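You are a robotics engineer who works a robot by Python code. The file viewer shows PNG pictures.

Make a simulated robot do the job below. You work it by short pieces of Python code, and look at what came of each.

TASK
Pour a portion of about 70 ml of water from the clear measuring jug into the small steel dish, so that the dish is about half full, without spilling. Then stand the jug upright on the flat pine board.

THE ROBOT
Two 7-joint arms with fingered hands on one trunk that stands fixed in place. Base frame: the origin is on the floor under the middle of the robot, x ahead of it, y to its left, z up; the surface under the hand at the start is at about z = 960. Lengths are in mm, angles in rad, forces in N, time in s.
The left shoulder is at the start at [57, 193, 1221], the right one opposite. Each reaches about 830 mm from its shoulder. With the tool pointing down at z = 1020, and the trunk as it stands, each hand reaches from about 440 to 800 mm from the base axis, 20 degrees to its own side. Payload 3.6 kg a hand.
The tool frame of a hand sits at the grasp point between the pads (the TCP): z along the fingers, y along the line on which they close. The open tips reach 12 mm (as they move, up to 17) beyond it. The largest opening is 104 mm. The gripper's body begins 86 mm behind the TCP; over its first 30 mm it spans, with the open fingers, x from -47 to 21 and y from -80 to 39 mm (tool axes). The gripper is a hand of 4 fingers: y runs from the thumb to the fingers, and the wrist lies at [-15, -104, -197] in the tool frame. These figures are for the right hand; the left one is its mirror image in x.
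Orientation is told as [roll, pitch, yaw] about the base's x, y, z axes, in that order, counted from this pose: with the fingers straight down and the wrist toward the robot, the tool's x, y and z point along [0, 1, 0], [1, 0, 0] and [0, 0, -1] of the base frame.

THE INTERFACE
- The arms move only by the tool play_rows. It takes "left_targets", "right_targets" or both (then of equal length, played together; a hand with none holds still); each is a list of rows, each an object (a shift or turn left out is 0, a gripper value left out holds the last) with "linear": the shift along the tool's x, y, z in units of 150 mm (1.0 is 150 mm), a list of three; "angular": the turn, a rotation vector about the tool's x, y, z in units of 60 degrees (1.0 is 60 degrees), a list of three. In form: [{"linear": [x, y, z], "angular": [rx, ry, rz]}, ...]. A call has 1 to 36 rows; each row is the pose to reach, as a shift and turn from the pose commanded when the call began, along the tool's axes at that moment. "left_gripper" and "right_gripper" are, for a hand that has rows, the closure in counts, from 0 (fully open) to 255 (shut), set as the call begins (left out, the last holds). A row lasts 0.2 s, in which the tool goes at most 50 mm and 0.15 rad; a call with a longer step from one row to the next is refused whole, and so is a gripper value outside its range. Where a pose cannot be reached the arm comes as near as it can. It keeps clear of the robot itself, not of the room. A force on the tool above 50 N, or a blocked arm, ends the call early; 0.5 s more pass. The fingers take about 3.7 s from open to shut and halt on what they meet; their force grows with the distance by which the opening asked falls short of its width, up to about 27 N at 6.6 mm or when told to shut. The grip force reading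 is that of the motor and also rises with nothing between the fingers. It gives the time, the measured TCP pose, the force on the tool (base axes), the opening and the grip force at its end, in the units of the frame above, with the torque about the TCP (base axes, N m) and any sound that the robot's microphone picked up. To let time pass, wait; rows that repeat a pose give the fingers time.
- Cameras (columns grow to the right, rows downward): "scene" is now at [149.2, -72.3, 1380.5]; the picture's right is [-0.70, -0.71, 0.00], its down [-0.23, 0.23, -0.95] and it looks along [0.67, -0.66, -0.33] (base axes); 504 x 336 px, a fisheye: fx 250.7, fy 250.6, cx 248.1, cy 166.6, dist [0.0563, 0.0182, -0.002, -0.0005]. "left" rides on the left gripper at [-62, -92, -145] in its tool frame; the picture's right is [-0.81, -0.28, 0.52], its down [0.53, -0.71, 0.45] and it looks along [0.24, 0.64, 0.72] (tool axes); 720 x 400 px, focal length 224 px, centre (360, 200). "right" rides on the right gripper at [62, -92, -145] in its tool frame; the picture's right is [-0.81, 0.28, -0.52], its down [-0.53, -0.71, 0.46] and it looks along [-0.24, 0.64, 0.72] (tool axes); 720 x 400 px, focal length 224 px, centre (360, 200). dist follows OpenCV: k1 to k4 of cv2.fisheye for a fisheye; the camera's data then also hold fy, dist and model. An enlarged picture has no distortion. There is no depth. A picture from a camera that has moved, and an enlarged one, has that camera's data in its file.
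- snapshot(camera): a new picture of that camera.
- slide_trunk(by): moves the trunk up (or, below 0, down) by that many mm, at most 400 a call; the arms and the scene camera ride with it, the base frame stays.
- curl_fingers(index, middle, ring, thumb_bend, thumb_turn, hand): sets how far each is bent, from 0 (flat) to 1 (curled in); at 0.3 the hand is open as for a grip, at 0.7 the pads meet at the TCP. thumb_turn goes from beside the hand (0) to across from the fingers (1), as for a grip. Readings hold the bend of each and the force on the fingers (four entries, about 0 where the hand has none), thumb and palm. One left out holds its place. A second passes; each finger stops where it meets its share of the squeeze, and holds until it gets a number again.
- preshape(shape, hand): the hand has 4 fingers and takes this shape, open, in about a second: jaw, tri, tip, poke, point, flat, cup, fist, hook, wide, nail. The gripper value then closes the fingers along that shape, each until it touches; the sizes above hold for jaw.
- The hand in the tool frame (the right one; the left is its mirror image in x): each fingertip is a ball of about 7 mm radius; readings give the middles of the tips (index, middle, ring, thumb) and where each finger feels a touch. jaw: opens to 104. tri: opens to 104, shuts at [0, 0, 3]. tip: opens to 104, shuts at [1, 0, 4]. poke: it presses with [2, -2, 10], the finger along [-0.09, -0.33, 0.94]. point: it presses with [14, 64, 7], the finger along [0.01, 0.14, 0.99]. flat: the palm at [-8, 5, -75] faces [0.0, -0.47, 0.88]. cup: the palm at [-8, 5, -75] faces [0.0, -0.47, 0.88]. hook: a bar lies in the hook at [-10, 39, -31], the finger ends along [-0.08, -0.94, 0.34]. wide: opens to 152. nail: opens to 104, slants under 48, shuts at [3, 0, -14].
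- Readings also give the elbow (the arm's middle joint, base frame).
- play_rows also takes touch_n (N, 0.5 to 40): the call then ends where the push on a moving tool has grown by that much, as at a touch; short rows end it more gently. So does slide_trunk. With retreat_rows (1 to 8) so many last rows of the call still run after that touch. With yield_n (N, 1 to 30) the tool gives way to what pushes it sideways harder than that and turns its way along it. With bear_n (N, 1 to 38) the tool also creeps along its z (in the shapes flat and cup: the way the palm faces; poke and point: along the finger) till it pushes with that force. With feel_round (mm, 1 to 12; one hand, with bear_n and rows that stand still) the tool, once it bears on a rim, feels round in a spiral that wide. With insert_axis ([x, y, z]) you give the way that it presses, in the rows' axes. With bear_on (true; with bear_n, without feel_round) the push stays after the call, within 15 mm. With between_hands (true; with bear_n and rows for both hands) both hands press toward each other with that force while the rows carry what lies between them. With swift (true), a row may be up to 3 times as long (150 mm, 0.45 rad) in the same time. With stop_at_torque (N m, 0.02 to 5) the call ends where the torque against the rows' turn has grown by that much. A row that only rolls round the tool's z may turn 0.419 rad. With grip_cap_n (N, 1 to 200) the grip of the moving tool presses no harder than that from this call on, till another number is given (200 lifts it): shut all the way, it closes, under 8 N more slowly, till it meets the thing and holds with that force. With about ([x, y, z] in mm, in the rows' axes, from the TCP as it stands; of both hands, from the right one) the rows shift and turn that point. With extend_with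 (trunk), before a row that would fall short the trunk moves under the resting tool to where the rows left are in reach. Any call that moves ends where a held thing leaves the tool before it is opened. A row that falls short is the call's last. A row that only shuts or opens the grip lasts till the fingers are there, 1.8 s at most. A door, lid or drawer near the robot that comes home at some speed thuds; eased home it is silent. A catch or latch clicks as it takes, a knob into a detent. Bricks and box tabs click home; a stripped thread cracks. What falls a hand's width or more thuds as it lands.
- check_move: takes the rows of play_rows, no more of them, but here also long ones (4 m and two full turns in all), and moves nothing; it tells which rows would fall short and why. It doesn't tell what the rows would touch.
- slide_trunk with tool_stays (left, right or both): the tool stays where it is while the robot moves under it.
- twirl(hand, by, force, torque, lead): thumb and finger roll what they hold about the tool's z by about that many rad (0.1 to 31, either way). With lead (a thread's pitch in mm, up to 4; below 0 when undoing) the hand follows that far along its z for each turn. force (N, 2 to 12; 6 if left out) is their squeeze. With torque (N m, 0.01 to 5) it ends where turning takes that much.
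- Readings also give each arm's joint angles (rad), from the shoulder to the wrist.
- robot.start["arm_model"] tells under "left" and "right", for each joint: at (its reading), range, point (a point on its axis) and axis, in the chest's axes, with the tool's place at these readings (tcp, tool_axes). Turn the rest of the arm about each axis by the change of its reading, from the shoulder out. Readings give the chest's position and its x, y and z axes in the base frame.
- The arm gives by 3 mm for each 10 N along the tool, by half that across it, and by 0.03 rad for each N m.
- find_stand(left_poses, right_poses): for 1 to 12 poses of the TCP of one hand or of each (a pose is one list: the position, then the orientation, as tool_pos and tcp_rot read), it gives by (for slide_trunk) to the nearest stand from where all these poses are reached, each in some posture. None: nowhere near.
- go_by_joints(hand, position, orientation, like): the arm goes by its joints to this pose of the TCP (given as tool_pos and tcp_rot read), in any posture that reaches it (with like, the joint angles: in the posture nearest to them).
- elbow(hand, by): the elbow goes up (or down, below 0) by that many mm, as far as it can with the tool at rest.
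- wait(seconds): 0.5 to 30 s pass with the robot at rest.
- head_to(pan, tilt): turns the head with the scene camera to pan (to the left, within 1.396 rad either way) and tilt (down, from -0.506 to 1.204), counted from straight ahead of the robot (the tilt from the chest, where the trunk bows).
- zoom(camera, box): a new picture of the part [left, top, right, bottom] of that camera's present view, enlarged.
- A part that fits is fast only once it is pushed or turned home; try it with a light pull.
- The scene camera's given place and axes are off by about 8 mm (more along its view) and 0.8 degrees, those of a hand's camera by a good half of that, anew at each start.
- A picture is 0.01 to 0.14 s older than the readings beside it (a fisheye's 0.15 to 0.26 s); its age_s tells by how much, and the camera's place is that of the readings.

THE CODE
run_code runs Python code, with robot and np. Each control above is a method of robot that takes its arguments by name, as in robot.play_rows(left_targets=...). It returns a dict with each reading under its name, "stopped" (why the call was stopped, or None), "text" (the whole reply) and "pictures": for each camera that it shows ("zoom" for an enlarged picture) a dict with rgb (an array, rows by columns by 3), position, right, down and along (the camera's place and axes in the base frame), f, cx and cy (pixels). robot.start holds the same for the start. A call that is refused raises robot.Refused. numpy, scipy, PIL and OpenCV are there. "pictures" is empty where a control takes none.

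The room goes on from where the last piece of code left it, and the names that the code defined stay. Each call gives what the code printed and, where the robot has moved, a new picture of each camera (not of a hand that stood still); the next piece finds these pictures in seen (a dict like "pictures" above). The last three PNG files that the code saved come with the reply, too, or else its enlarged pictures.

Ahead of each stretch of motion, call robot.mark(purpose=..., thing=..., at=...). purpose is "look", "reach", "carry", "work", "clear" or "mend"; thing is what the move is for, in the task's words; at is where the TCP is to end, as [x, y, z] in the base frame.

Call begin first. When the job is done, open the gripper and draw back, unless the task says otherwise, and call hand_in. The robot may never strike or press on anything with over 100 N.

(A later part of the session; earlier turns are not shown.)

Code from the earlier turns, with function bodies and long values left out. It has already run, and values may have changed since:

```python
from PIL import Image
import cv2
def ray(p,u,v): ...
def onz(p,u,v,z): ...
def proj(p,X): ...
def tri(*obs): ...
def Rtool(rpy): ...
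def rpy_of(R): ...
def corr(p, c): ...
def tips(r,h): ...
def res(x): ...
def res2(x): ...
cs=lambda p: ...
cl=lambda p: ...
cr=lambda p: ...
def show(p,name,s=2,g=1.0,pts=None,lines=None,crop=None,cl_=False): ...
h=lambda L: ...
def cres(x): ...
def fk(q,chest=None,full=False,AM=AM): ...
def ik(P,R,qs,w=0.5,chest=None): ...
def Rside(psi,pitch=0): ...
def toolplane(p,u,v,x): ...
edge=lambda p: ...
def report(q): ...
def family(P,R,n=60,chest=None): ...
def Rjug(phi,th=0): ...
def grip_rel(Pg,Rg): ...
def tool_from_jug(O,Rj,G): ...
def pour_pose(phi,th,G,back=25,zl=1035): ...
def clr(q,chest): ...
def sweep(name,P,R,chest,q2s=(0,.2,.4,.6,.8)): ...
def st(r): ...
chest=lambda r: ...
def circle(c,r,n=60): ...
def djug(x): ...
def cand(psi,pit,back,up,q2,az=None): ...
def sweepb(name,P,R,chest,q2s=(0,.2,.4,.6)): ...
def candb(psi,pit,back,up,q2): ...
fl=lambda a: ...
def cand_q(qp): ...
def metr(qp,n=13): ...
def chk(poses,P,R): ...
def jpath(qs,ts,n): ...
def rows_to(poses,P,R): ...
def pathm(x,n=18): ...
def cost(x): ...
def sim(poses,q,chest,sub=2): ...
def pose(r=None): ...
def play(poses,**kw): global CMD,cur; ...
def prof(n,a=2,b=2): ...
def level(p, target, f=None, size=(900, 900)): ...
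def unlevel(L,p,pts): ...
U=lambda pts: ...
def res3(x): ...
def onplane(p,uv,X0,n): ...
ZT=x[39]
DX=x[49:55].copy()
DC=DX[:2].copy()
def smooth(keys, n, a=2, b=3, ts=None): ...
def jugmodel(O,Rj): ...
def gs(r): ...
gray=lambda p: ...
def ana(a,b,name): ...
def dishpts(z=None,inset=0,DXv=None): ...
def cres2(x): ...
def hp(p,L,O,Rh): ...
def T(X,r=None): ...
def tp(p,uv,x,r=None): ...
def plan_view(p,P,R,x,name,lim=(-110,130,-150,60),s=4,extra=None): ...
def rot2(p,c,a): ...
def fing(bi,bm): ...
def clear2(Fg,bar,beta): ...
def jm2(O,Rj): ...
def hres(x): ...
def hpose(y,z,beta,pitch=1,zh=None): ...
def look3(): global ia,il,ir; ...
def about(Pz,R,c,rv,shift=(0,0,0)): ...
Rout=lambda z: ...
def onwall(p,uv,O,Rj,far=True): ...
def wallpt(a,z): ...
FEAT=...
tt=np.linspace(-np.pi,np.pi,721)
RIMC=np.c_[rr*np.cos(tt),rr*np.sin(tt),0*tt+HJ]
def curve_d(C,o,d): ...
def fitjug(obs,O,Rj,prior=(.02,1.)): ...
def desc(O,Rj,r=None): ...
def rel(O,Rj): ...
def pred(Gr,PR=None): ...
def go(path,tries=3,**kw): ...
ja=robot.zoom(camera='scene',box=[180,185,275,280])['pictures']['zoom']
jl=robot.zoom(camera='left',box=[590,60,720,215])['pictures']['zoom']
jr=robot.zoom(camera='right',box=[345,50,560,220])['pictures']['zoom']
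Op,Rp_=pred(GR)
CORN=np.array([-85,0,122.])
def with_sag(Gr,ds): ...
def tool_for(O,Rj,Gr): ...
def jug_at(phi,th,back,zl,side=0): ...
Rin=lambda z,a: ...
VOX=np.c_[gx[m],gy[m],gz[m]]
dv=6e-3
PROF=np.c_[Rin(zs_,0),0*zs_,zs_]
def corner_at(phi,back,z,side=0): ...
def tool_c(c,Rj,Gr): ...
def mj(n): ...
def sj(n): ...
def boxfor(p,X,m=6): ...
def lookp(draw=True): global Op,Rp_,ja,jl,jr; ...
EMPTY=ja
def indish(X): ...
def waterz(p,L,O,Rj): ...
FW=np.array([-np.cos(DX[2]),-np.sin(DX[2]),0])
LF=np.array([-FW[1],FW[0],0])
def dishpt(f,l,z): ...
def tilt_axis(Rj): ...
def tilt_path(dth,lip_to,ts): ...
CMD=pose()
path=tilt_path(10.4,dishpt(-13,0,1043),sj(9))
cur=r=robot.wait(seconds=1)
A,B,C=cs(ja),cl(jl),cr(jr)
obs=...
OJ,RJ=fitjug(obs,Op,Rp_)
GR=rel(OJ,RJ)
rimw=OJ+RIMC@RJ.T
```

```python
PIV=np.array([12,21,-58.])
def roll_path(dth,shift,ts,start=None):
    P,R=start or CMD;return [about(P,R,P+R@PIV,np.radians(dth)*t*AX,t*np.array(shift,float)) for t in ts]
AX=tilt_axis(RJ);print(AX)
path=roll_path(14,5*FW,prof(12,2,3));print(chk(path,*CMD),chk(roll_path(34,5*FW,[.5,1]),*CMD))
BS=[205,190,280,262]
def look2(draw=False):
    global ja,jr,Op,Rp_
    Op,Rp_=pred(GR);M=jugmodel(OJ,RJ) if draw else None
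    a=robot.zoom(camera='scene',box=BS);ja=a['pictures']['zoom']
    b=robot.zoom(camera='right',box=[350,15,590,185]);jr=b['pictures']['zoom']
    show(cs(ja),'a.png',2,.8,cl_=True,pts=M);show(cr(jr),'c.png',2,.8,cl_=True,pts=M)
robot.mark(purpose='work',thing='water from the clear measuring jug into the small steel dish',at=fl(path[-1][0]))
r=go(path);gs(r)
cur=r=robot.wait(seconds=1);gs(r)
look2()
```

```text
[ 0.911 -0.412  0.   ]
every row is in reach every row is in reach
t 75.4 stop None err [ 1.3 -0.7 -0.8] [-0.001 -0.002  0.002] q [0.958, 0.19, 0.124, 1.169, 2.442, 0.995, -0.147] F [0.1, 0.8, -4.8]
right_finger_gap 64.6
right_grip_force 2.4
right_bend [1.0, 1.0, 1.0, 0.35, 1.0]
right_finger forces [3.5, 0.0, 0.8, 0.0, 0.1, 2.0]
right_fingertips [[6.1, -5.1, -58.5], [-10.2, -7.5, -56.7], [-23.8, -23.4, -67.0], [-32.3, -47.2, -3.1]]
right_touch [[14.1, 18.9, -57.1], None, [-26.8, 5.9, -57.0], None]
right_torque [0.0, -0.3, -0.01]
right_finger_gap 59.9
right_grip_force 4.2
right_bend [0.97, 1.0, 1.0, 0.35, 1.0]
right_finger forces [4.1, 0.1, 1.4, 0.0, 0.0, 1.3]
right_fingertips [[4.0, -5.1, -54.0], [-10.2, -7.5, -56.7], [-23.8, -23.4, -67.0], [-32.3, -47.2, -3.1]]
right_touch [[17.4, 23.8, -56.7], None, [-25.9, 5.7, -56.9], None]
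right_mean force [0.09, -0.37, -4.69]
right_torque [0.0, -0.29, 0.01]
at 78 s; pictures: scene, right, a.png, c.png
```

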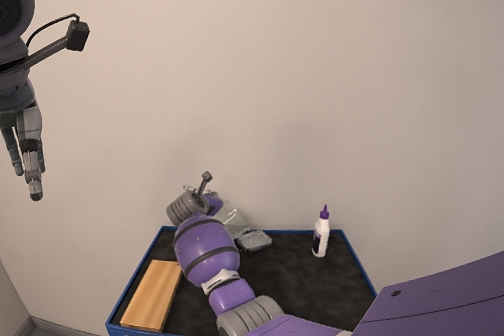

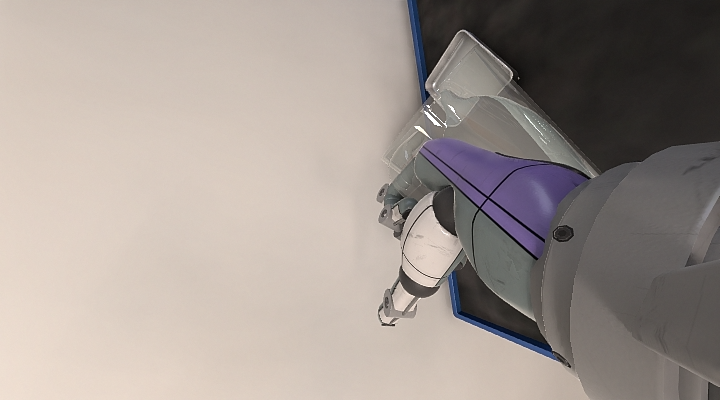

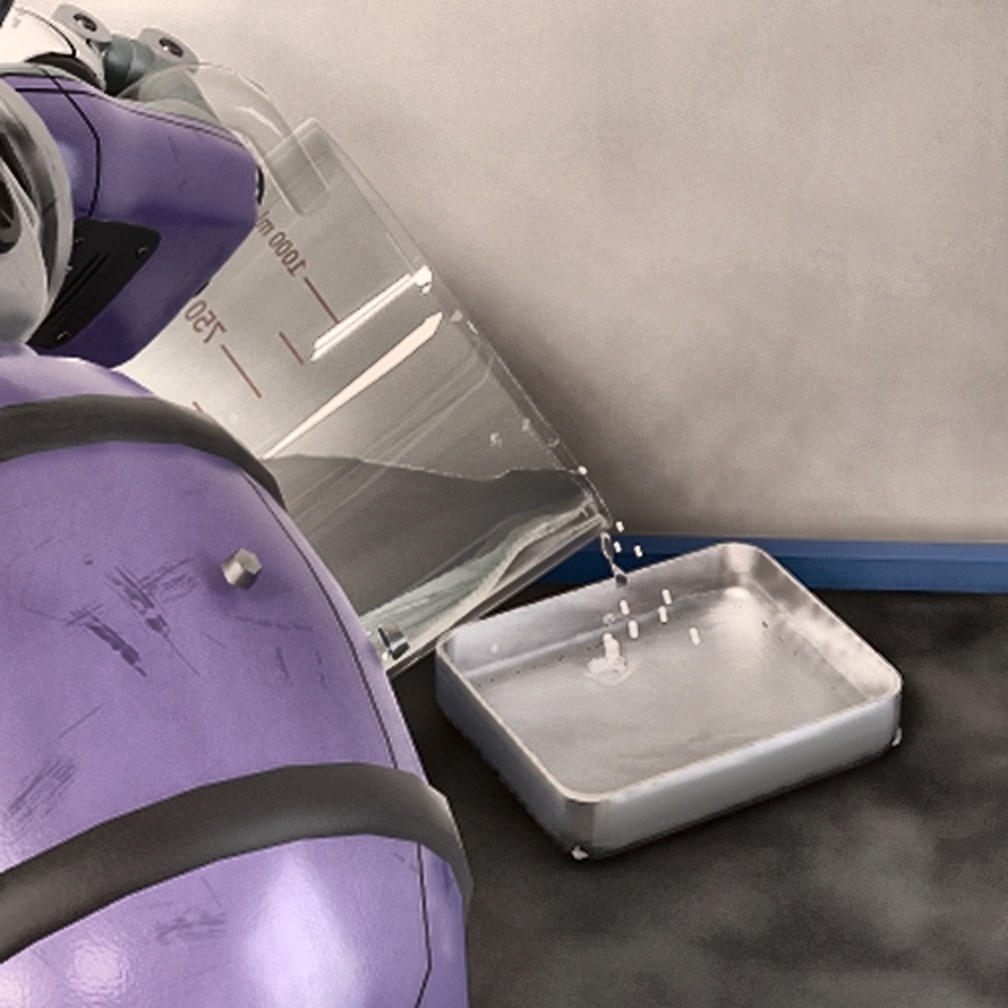

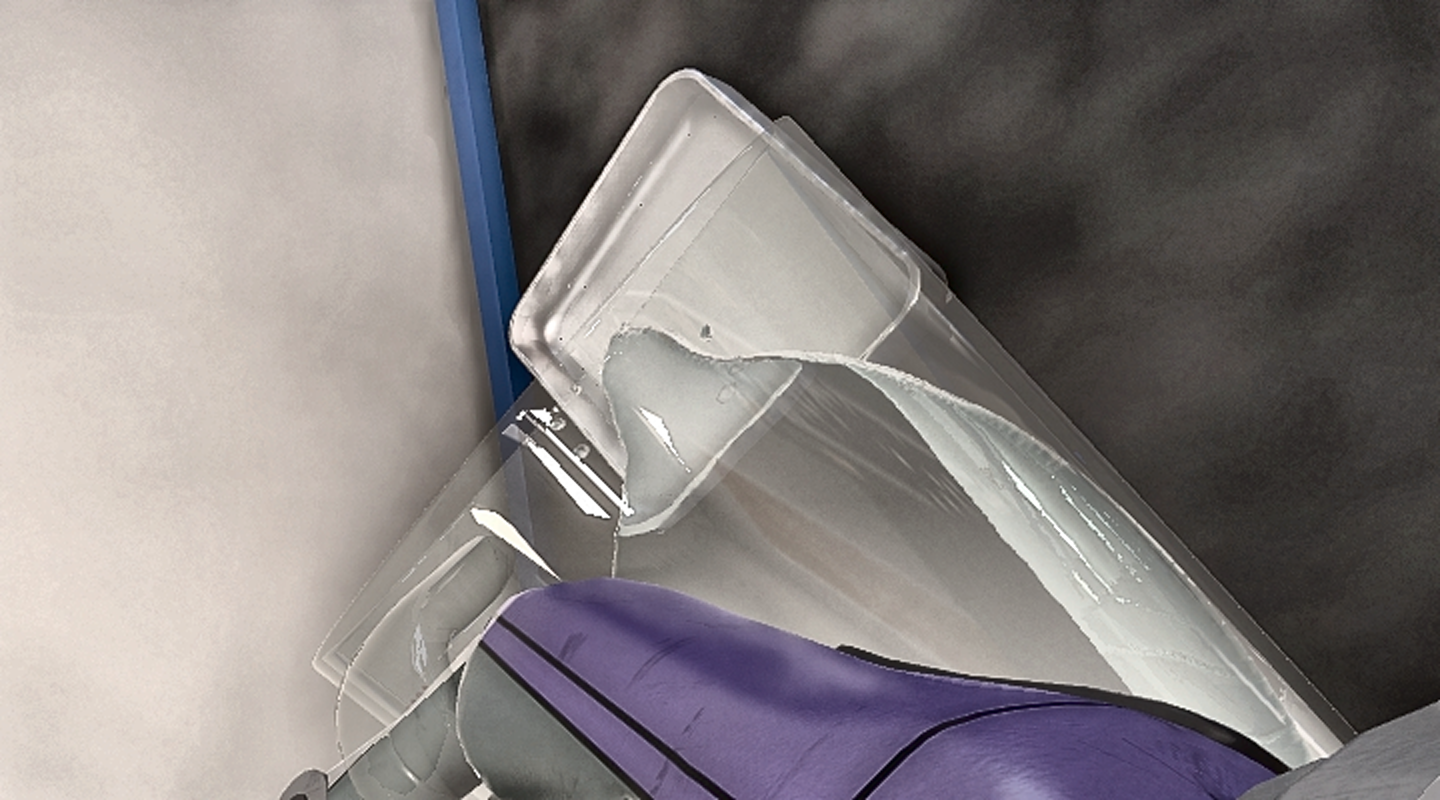

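```python
A,C=cs(ja),cr(jr)
obs=[(A,'rim',h([(313,119),(380,200),(470,322),(560,440),(610,520)])),(A,'side',h([(290,137),(130,366),(560,562),(480,618),(410,668)])),
 (A,'1000a',h([(304,277)])),(A,'1000b',h([(341,327)])),(A,'750a',h([(222,345)])),(A,'750b',h([(261,397)])),
 (C,'rim',h([(785,117),(490,432),(400,540),(312,662)])),(C,'side',h([(860,192),(1050,404),(1300,676)]))]
OJ,RJ=fitjug(obs,OJ,RJ);GR=rel(OJ,RJ)
print('lip in dish (fwd,left,z)',indish(OJ+RJ@FEAT['lip']),'corner',indish(OJ+RJ@CORN))
print('landing',indish(onz(A,304,332,966)))
waterz(A,h([(320,456),(420,470),(490,477),(550,470)]),OJ,RJ)
d0=level(cs(EMPTY),[*DC,970],5200,(900,620));d1=level(A,[*DC,970],5200,(900,620))
Image.fromarray(np.vstack([d0['rgb'],d1['rgb']])).point(lambda v:255*(v/255)**.8).save('a.png')
```

```text
rms 2.93 max 15.8
O [ 629.7 -410.4 1019.9] yaw -107.8 tilt 60.0 sideroll 2.7 total tilt 60.1 lowest 976.6 lip [ 580.8 -560.9 1029.2]
  in hand: corner [ 15.   24.7 -67. ] yaw,side,sag [ 0.7 -4.7 16.3]
lip in dish (fwd,left,z) [ -20.8    5.4 1029.2] corner [-116.     6.2 1154.3]
landing [ -2.5  23.9 966. ]
water z [1037.  1035.2 1034.9 1035.1] vol 306 lip above water -4.3
at 78 s; pictures: a.png
```

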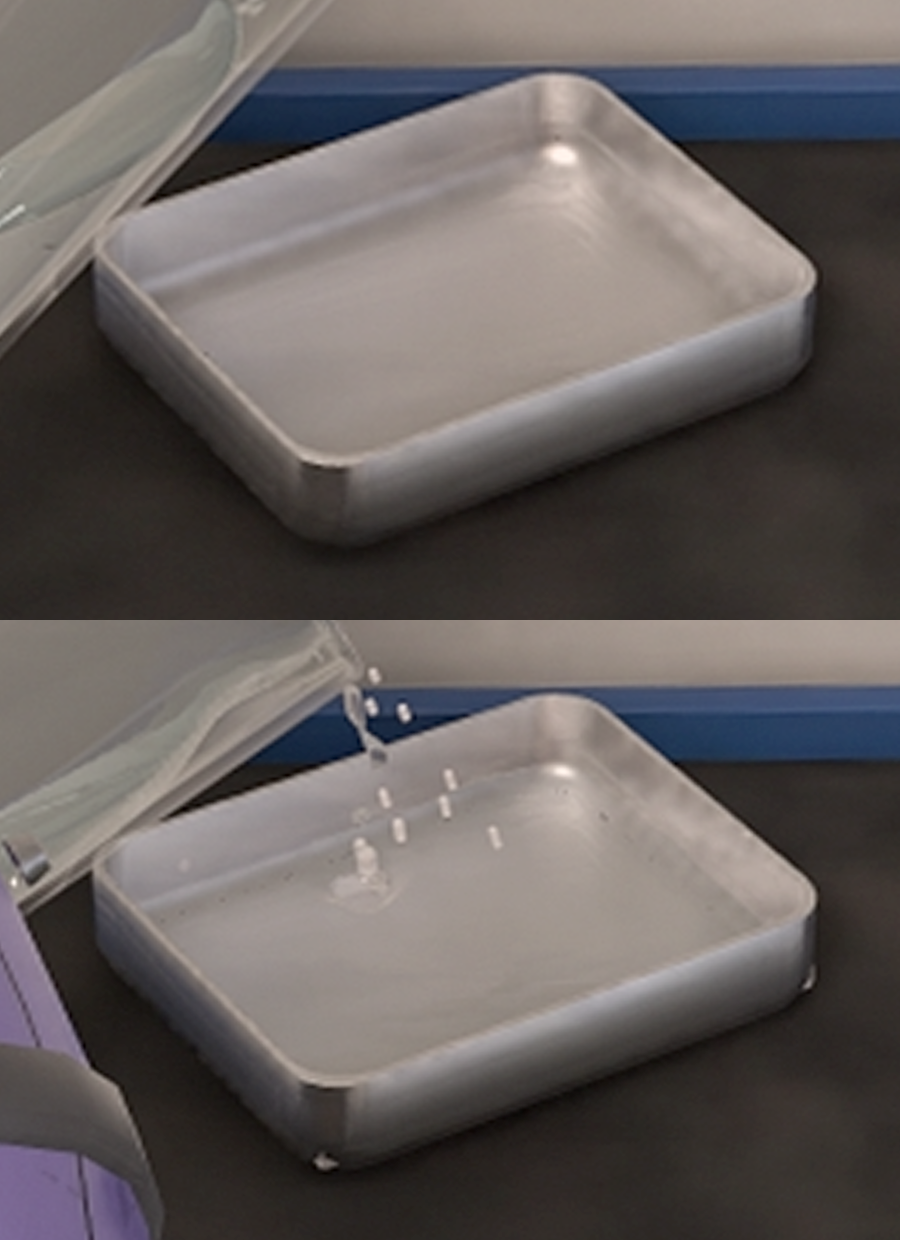

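```python
X,e=tri((A,301,262),(C,311,162));print(indish(X),e)
obs=[(A,'rim',h([(313,119)])),(A,'side',h([(290,137),(130,366),(560,562),(480,618),(410,668)])),
 (A,'1000a',h([(304,277)])),(A,'1000b',h([(341,327)])),(A,'750a',h([(222,345)])),(A,'750b',h([(261,397)])),
 (C,'rim',h([(785,117),(312,662)])),(C,'side',h([(860,192),(1050,404),(1300,676)]))]
OJ,RJ=fitjug(obs,OJ,RJ);GR=rel(OJ,RJ)
print('lip in dish (fwd,left,z)',indish(OJ+RJ@FEAT['lip']),'corner',indish(OJ+RJ@CORN))
M=jugmodel(OJ,RJ)+[dishpts()]
show(A,'a.png',2,.8,pts=M);show(C,'c.png',2,.8,pts=M)
```

```text
[ -18.2   -0.3 1027.8] [1.2, 1.2]
rms 3.2 max 15.5
O [ 629.4 -410.9 1019.1] yaw -107.6 tilt 59.6 sideroll 2.8 total tilt 59.7 lowest 976.0 lip [ 581.  -561.5 1029.5]
  in hand: corner [ 14.5  24.7 -67.1] yaw,side,sag [ 0.9 -4.8 15.9]
lip in dish (fwd,left,z) [ -20.3    5.7 1029.5] corner [-116.4    6.2 1153.9]
at 78 s; pictures: a.png, c.png
```

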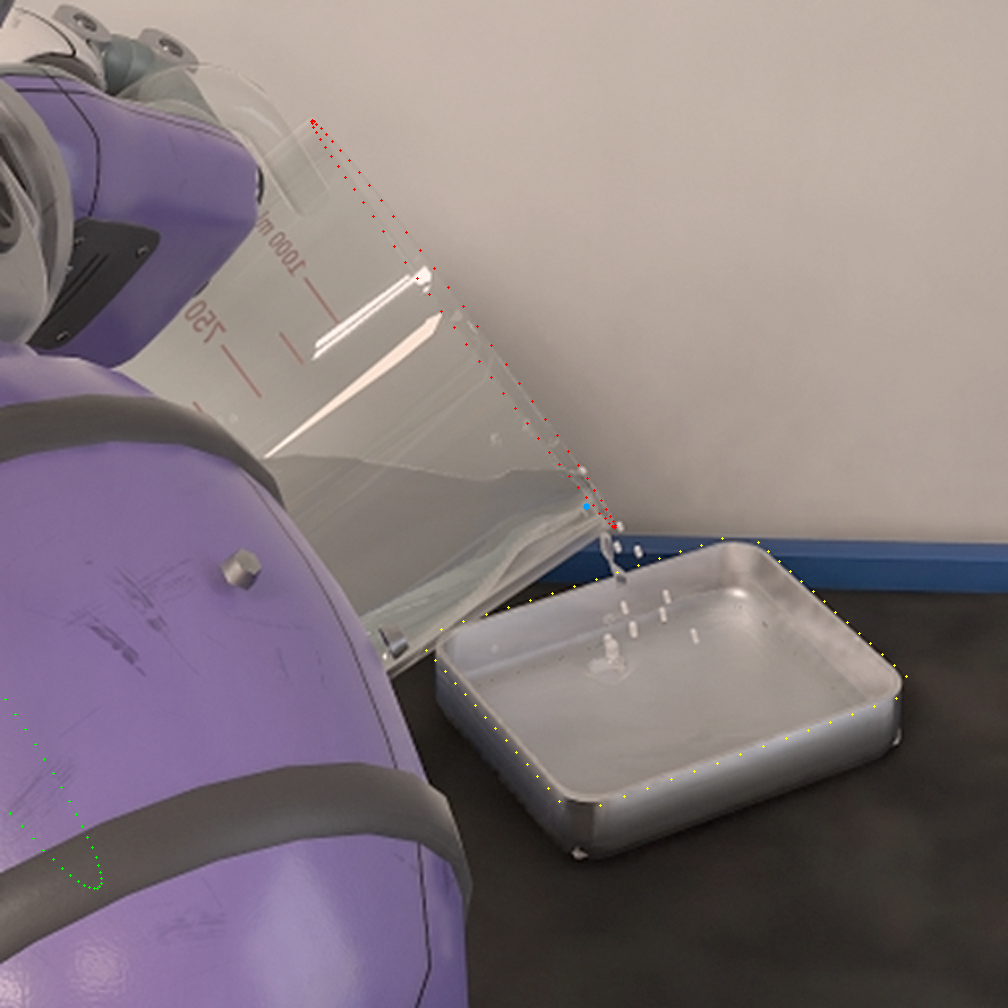

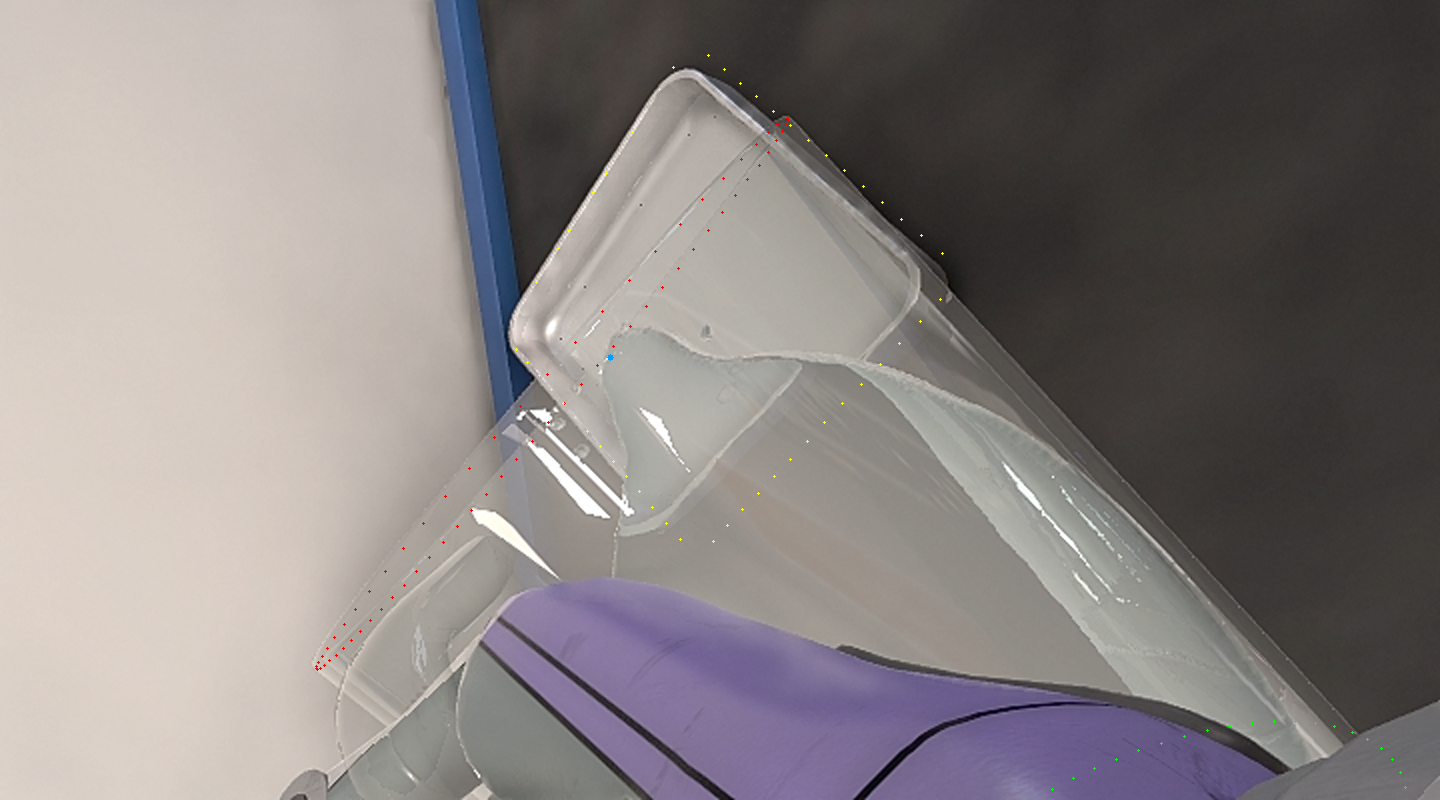

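```python
ka=robot.zoom(camera='scene',box=[220,205,280,262])['pictures']['zoom']
AX=tilt_axis(RJ);POUR1=CMD;L1=OJ+RJ@FEAT['lip']
robot.mark(purpose='work',thing='water from the clear measuring jug into the small steel dish',at=fl(CMD[0]))
path=tilt_path(-7,L1+[0,0,13],sj(5))
r=go(path);gs(r)
cur=r=robot.wait(seconds=3);gs(r)
look2()
kd=robot.zoom(camera='scene',box=[224,214,284,268])['pictures']['zoom']
d0=level(cs(ka),[*DC,975],5200,(900,620));d1=level(cs(kd),[*DC,970],5200,(900,620))
Image.fromarray(np.vstack([d0['rgb'],d1['rgb']])).point(lambda v:255*(v/255)**.8).save('b.png')
```

```text
t 83.2 stop None err [0.6 0.1 0.1] [ 0.007 -0.004  0.003] q [0.953, 0.18, 0.066, 1.138, 2.335, 0.988, -0.12] F [0.9, 0.1, -4.5]
right_finger_gap 63.3
right_grip_force 2.9
right_bend [1.0, 1.0, 1.0, 0.35, 1.0]
right_finger forces [4.3, 0.0, 0.3, 0.1, 0.0, 1.1]
right_fingertips [[6.1, -6.3, -58.1], [-10.2, -7.5, -56.7], [-23.8, -23.4, -67.0], [-32.3, -47.2, -3.1]]
right_touch [[14.3, 21.0, -57.7], None, None, None]
right_torque [0.01, -0.26, 0.0]
right_finger_gap 63.1
right_grip_force 3.2
right_bend [1.0, 1.0, 1.0, 0.35, 1.0]
right_finger forces [4.8, 0.2, 0.0, 0.1, 0.0, 1.5]
right_fingertips [[7.3, -10.0, -58.7], [-10.2, -7.5, -56.7], [-23.8, -23.4, -67.0], [-32.3, -47.2, -3.1]]
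right_touch [[14.4, 18.5, -57.9], None, None, None]
right_mean force [-0.04, -0.23, -4.52]
right_torque [-0.03, -0.29, 0.0]
at 89 s; pictures: scene, right, a.png, c.png, b.png
```

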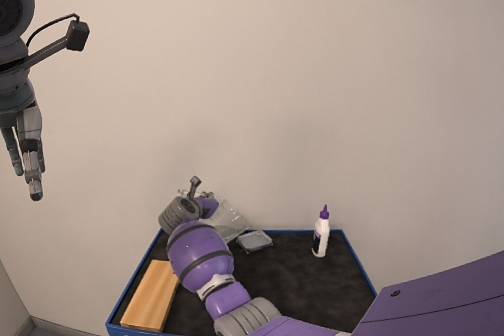

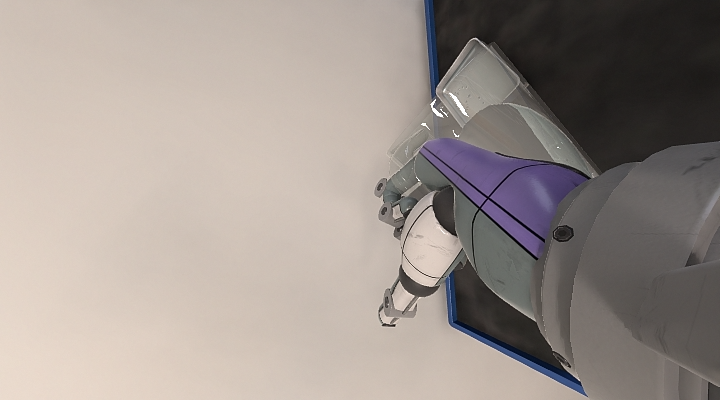

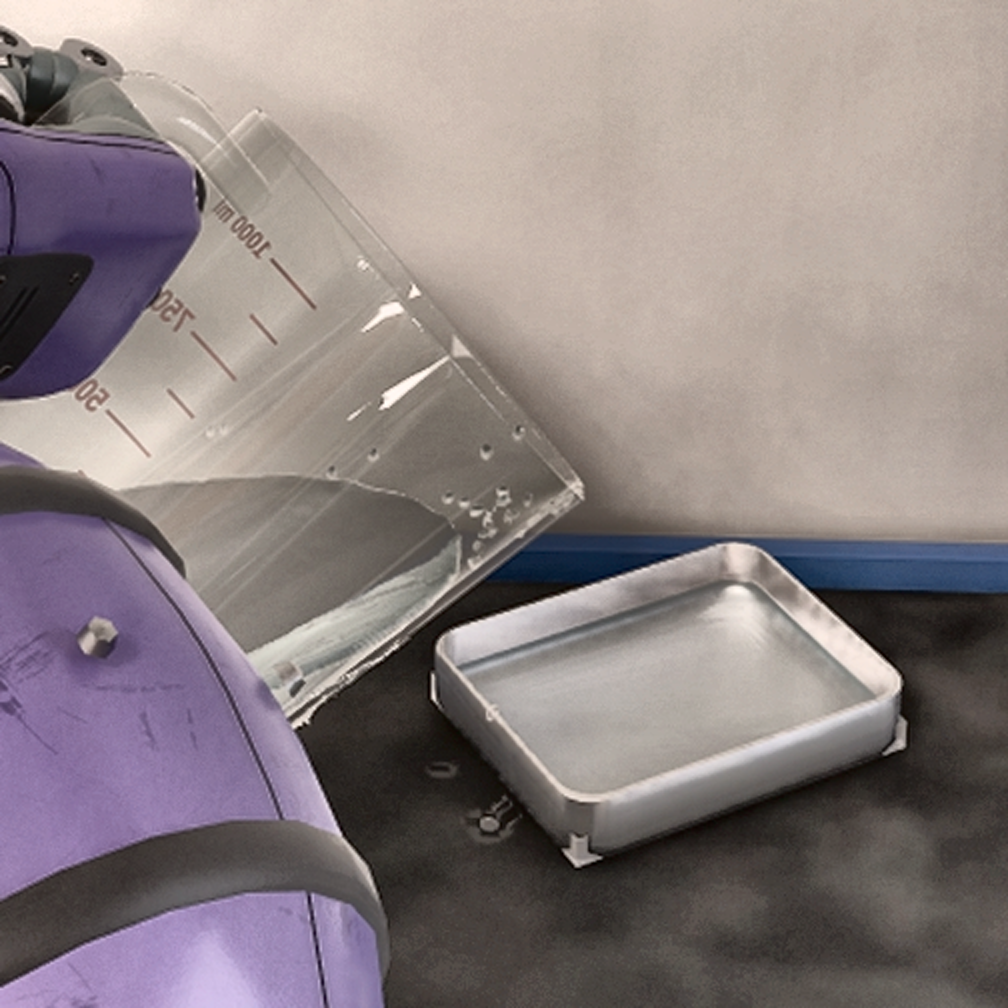

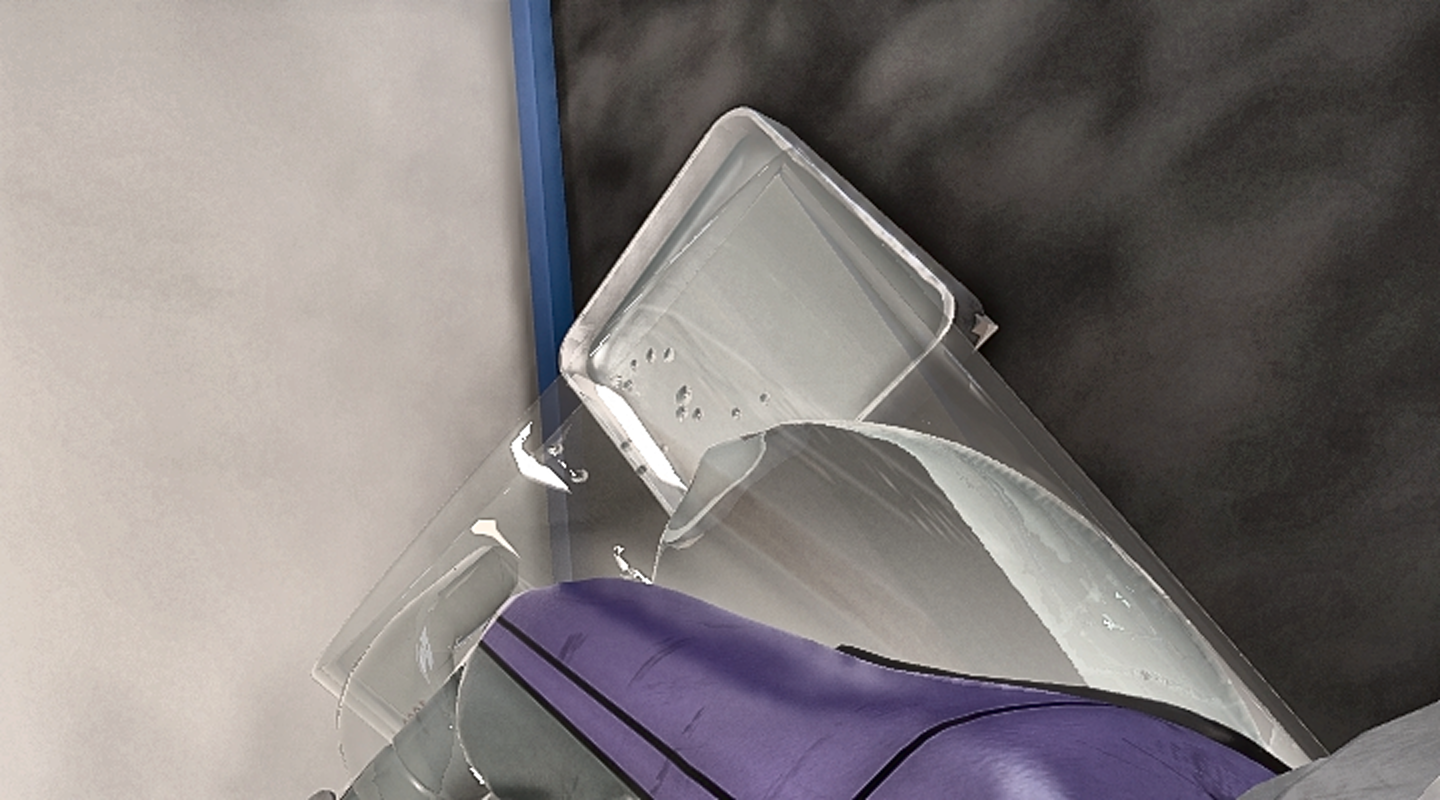

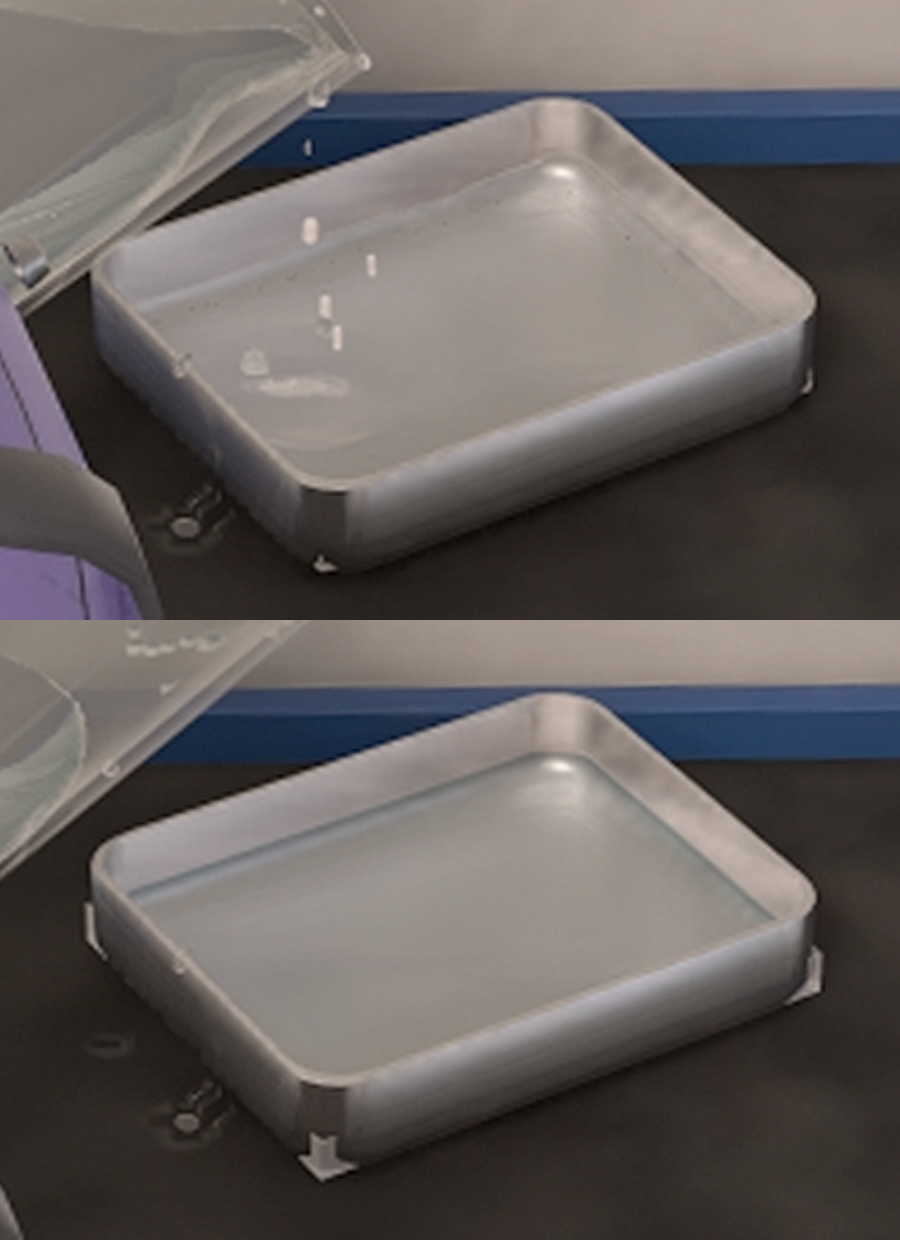

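```python
A,C=cs(ja),cr(jr)
obs=[(A,'rim',h([(258,109),(584,492)])),(A,'side',h([(235,130),(540,536),(460,599),(400,646)])),
 (A,'1000a',h([(270,259)])),(A,'1000b',h([(316,310)])),(A,'750a',h([(191,331)])),(A,'750b',h([(236,381)])),(A,'500a',h([(107,409)])),(A,'500b',h([(150,457)])),
 (C,'rim',h([(790,148),(312,672)])),(C,'side',h([(1000,383),(1150,553),(1300,722)]))]
OJ,RJ=fitjug(obs,Op,Rp_);GR2=rel(OJ,RJ)
print('lip in dish (fwd,left,z)',indish(OJ+RJ@FEAT['lip']),'corner',indish(OJ+RJ@CORN))
waterz(A,h([(160,483),(280,475),(380,489),(440,512)]),OJ,RJ);waterz(C,h([(710,448),(820,421),(950,443),(1060,503)]),OJ,RJ)
D=lambda u,v,z:indish(onz(d1,u,v-620,z))
print('rim outer',[D(*uv,DX[5]) for uv in[(300,776),(700,791),(600,993),(200,990)]])
print('water body foot',[D(*uv,ZT+1) for uv in[(86,938),(320,1178),(822,990)]])
def wallz(p,uv,X0,n): return onplane(p,uv,X0,n)[2]
g=cv2.GaussianBlur(d1['rgb'].astype(np.float32),(0,0),1.5)
for u in(250,400):
    print(u,[(v+620,*g[v,u].round().astype(int).tolist()) for v in range(110 if u==400 else 163,195 if u==400 else 248,4)])
Xr=onz(d1,400,742-620,DX[5]);print([round(wallz(d1,(400,v-620),Xr,LF),1) for v in(742,797,803)])
for a,b in(((86,902),(86,938)),((322,1140),(320,1178)),((823,955),(822,990))):
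    Xf=onz(d1,b[0],b[1]-620,ZT+1);n=np.r_[(Xf-d1['position'])[:2],0];print(wallz(d1,(a[0],a[1]-620),Xf,n)-ZT-1)
Image.fromarray(level(cs(kd),[*DC,970],8500,(1350,900))['rgb']).point(lambda v:255*(v/255)**.8).save('a.png')
```

```text
rms 0.45 max 1.5
O [ 634.2 -409.3 1015.3] yaw -107.8 tilt 55.0 sideroll 3.3 total tilt 55.0 lowest 974.5 lip [ 585.  -558.2 1038.5]
  in hand: corner [ 14.6  25.3 -64.5] yaw,side,sag [ 1.  -3.8 17.8]
lip in dish (fwd,left,z) [ -24.4    8.8 1038.5] corner [-130.3    9.4 1154.7]
water z [1033.4 1034.2 1034.1 1033.9] vol 281 lip above water 6.6
water z [1034.7 1034.2 1033.5 1032.3] vol 278 lip above water 6.8
rim outer [array([ -5.4,  39.3, 980.3]), array([ 49.5,  -0.5, 980.3]), array([  3.5, -39.6, 980.3]), array([-50.2,  -4.9, 980.3])]
water body foot [array([-48.3,  37.7, 963.9]), array([-48.4, -38.7, 963.9]), array([ 47.5, -39.8, 963.9])]
250 [(783, 22, 16, 16), (787, 39, 32, 29), (791, 104, 95, 90), (795, 152, 142, 141), (799, 149, 142, 144), (803, 143, 137, 140), (807, 144, 138, 142), (811, 142, 136, 139), (815, 139, 132, 135), (819, 137, 130, 133), (823, 135, 128, 131), (827, 134, 127, 129), (831, 133, 126, 127), (835, 134, 126, 128), (839, 136, 127, 129), (843, 138, 130, 130), (847, 127, 122, 123), (851, 101, 101, 103), (855, 96, 98, 101), (859, 112, 113, 117), (863, 125, 124, 128), (867, 125, 123, 125)]
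400 [(730, 15, 29, 51), (734, 18, 27, 46), (738, 68, 67, 76), (742, 144, 135, 135), (746, 159, 149, 147), (750, 150, 140, 140), (754, 143, 134, 133), (758, 137, 128, 126), (762, 132, 123, 121), (766, 125, 116, 116), (770, 124, 115, 115), (774, 123, 114, 113), (778, 122, 113, 111), (782, 122, 112, 111), (786, 121, 112, 110), (790, 120, 111, 108), (794, 121, 113, 111), (798, 106, 102, 102), (802, 92, 93, 92), (806, 102, 102, 103), (810, 112, 112, 112), (814, 117, 115, 115)]
[np.float64(980.3), np.float64(969.0), np.float64(967.7)]
7.359004514983894
7.551942840551874
7.116863405098002
at 89 s; pictures: a.png
```

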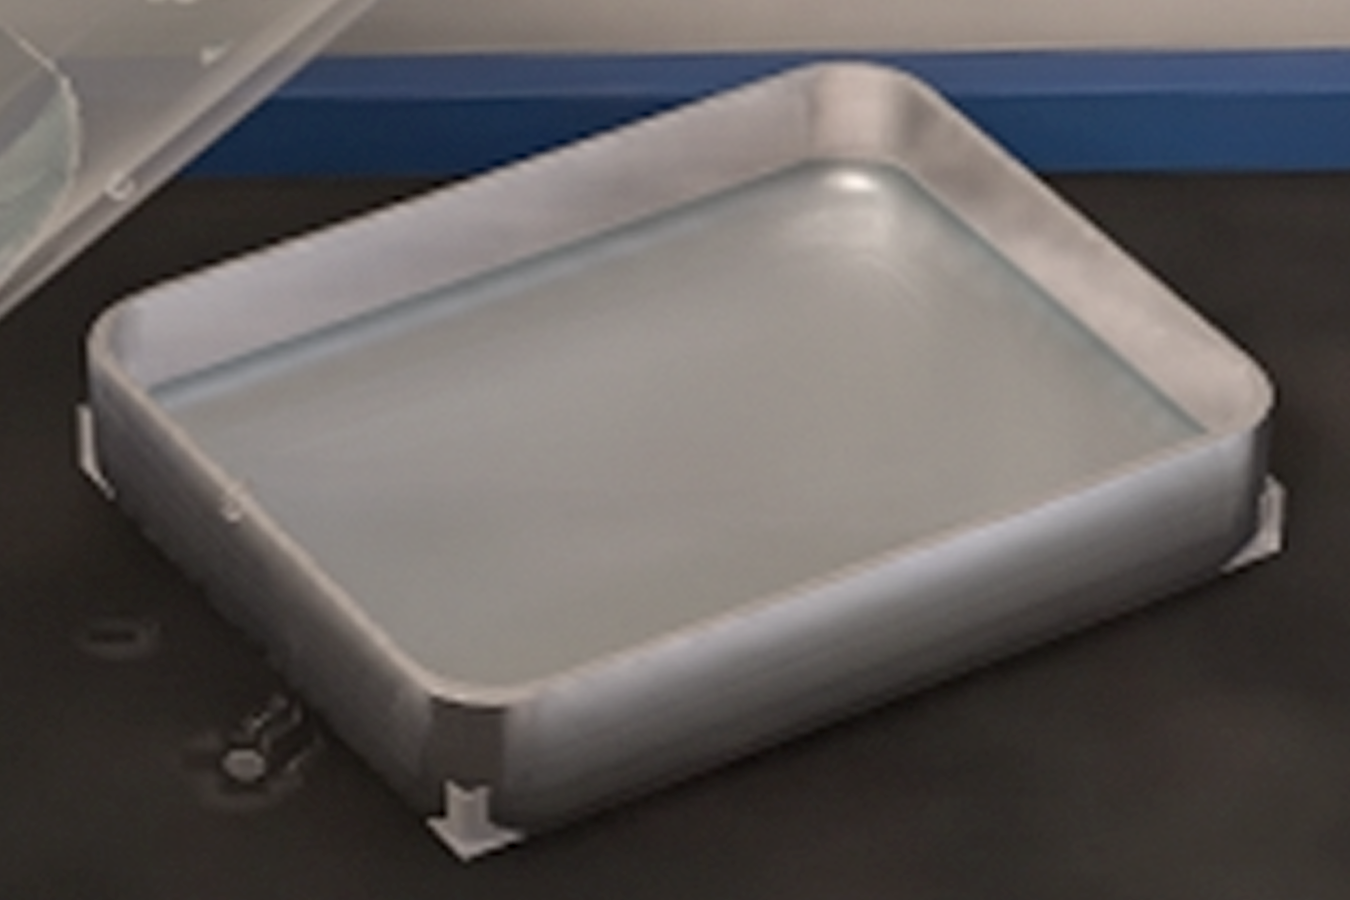

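```python
P1,R1=POUR1
def pose_at(d,f,l):
    # hand turned by d degrees from the first pour's pose about the spout
    th=59.6+d;zl=972.5+np.interp(th,[50,56,60,64],[75,62,53,43])
    return about(P1,R1,L1,np.radians(d)*AX,dishpt(f,l,zl)-L1)
ds=[-6.8,-6.3,-5.4,-4.2,-2.6,-.8,1.0,2.3,2.9,2.9,2.6,1.0,-1.6,-4.2,-6.1,-7]
tq=np.arange(0,len(ds)*.2,.01);dq=np.interp(tq,np.arange(len(ds)+1)*.2,[-7]+ds)
for k,off in((.06,0),(.04,-.5),(.09,.5)):
    V=0
    for d in dq: V+=.01*k*max(7+20*(d+off)-V,0)**1.5
    print(k,off,round(V,1))
f0,l0,_=indish(L1);w=np.r_[sj(7),np.ones(len(ds)-7)]
path=[pose_at(d,f0+t*(-7-f0),l0+t*(1-l0)) for d,t in zip(ds,w)]
print(np.round(path[0][0]-CMD[0],1),chk(path,*CMD))
robot.mark(purpose='work',thing='water from the clear measuring jug into the small steel dish',at=fl(path[-1][0]))
r=play(path)
if r['stopped']:
    r=go(smooth([CMD,path[-1]],4,1,1))
gs(r)
ka=robot.zoom(camera='scene',box=[220,205,280,262])['pictures']['zoom']
cur=r=robot.wait(seconds=3);gs(r)
look2()
kd=robot.zoom(camera='scene',box=[224,214,284,268])['pictures']['zoom']
d0=level(cs(ka),[*DC,975],5200,(900,620));d1=level(cs(kd),[*DC,970],5200,(900,620))
Image.fromarray(np.vstack([d0['rgb'],d1['rgb']])).point(lambda v:255*(v/255)**.8).save('b.png')
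```

```text
0.06 0 18.4
0.04 -0.5 10.1
0.09 0.5 30.6
[-0.5 -1.  -0.6] every row is in reach
t 96.7 stop None err [ 1.  -0.3 -0.8] [ 0.005 -0.002  0.005] q [0.932, 0.194, 0.094, 1.166, 2.358, 0.974, -0.154] F [0.3, -0.4, -5.1]
right_finger_gap 63.0
right_grip_force 2.5
right_bend [0.99, 1.0, 1.0, 0.36, 1.0]
right_finger forces [3.9, 0.0, 0.4, 0.0, 0.0, 1.3]
right_fingertips [[6.5, -4.3, -56.9], [-10.2, -7.5, -56.7], [-23.8, -23.4, -67.0], [-30.6, -46.9, -3.0]]
right_touch [[16.5, 21.9, -58.7], None, [-25.7, 4.1, -54.8], None]
right_torque [-0.02, -0.3, -0.01]
right_finger_gap 63.0
right_grip_force 3.3
right_bend [1.0, 1.0, 1.0, 0.36, 1.0]
right_finger forces [4.3, 0.0, 0.0, 0.1, 0.0, 2.1]
right_fingertips [[5.5, -7.4, -59.8], [-10.2, -7.5, -56.7], [-23.8, -23.4, -67.0], [-30.6, -46.9, -3.0]]
right_touch [[14.2, 19.0, -59.1], None, None, None]
right_mean force [0.0, 0.11, -4.52]
right_torque [-0.03, -0.29, -0.03]
at 104 s; pictures: scene, right, a.png, c.png, b.png
```

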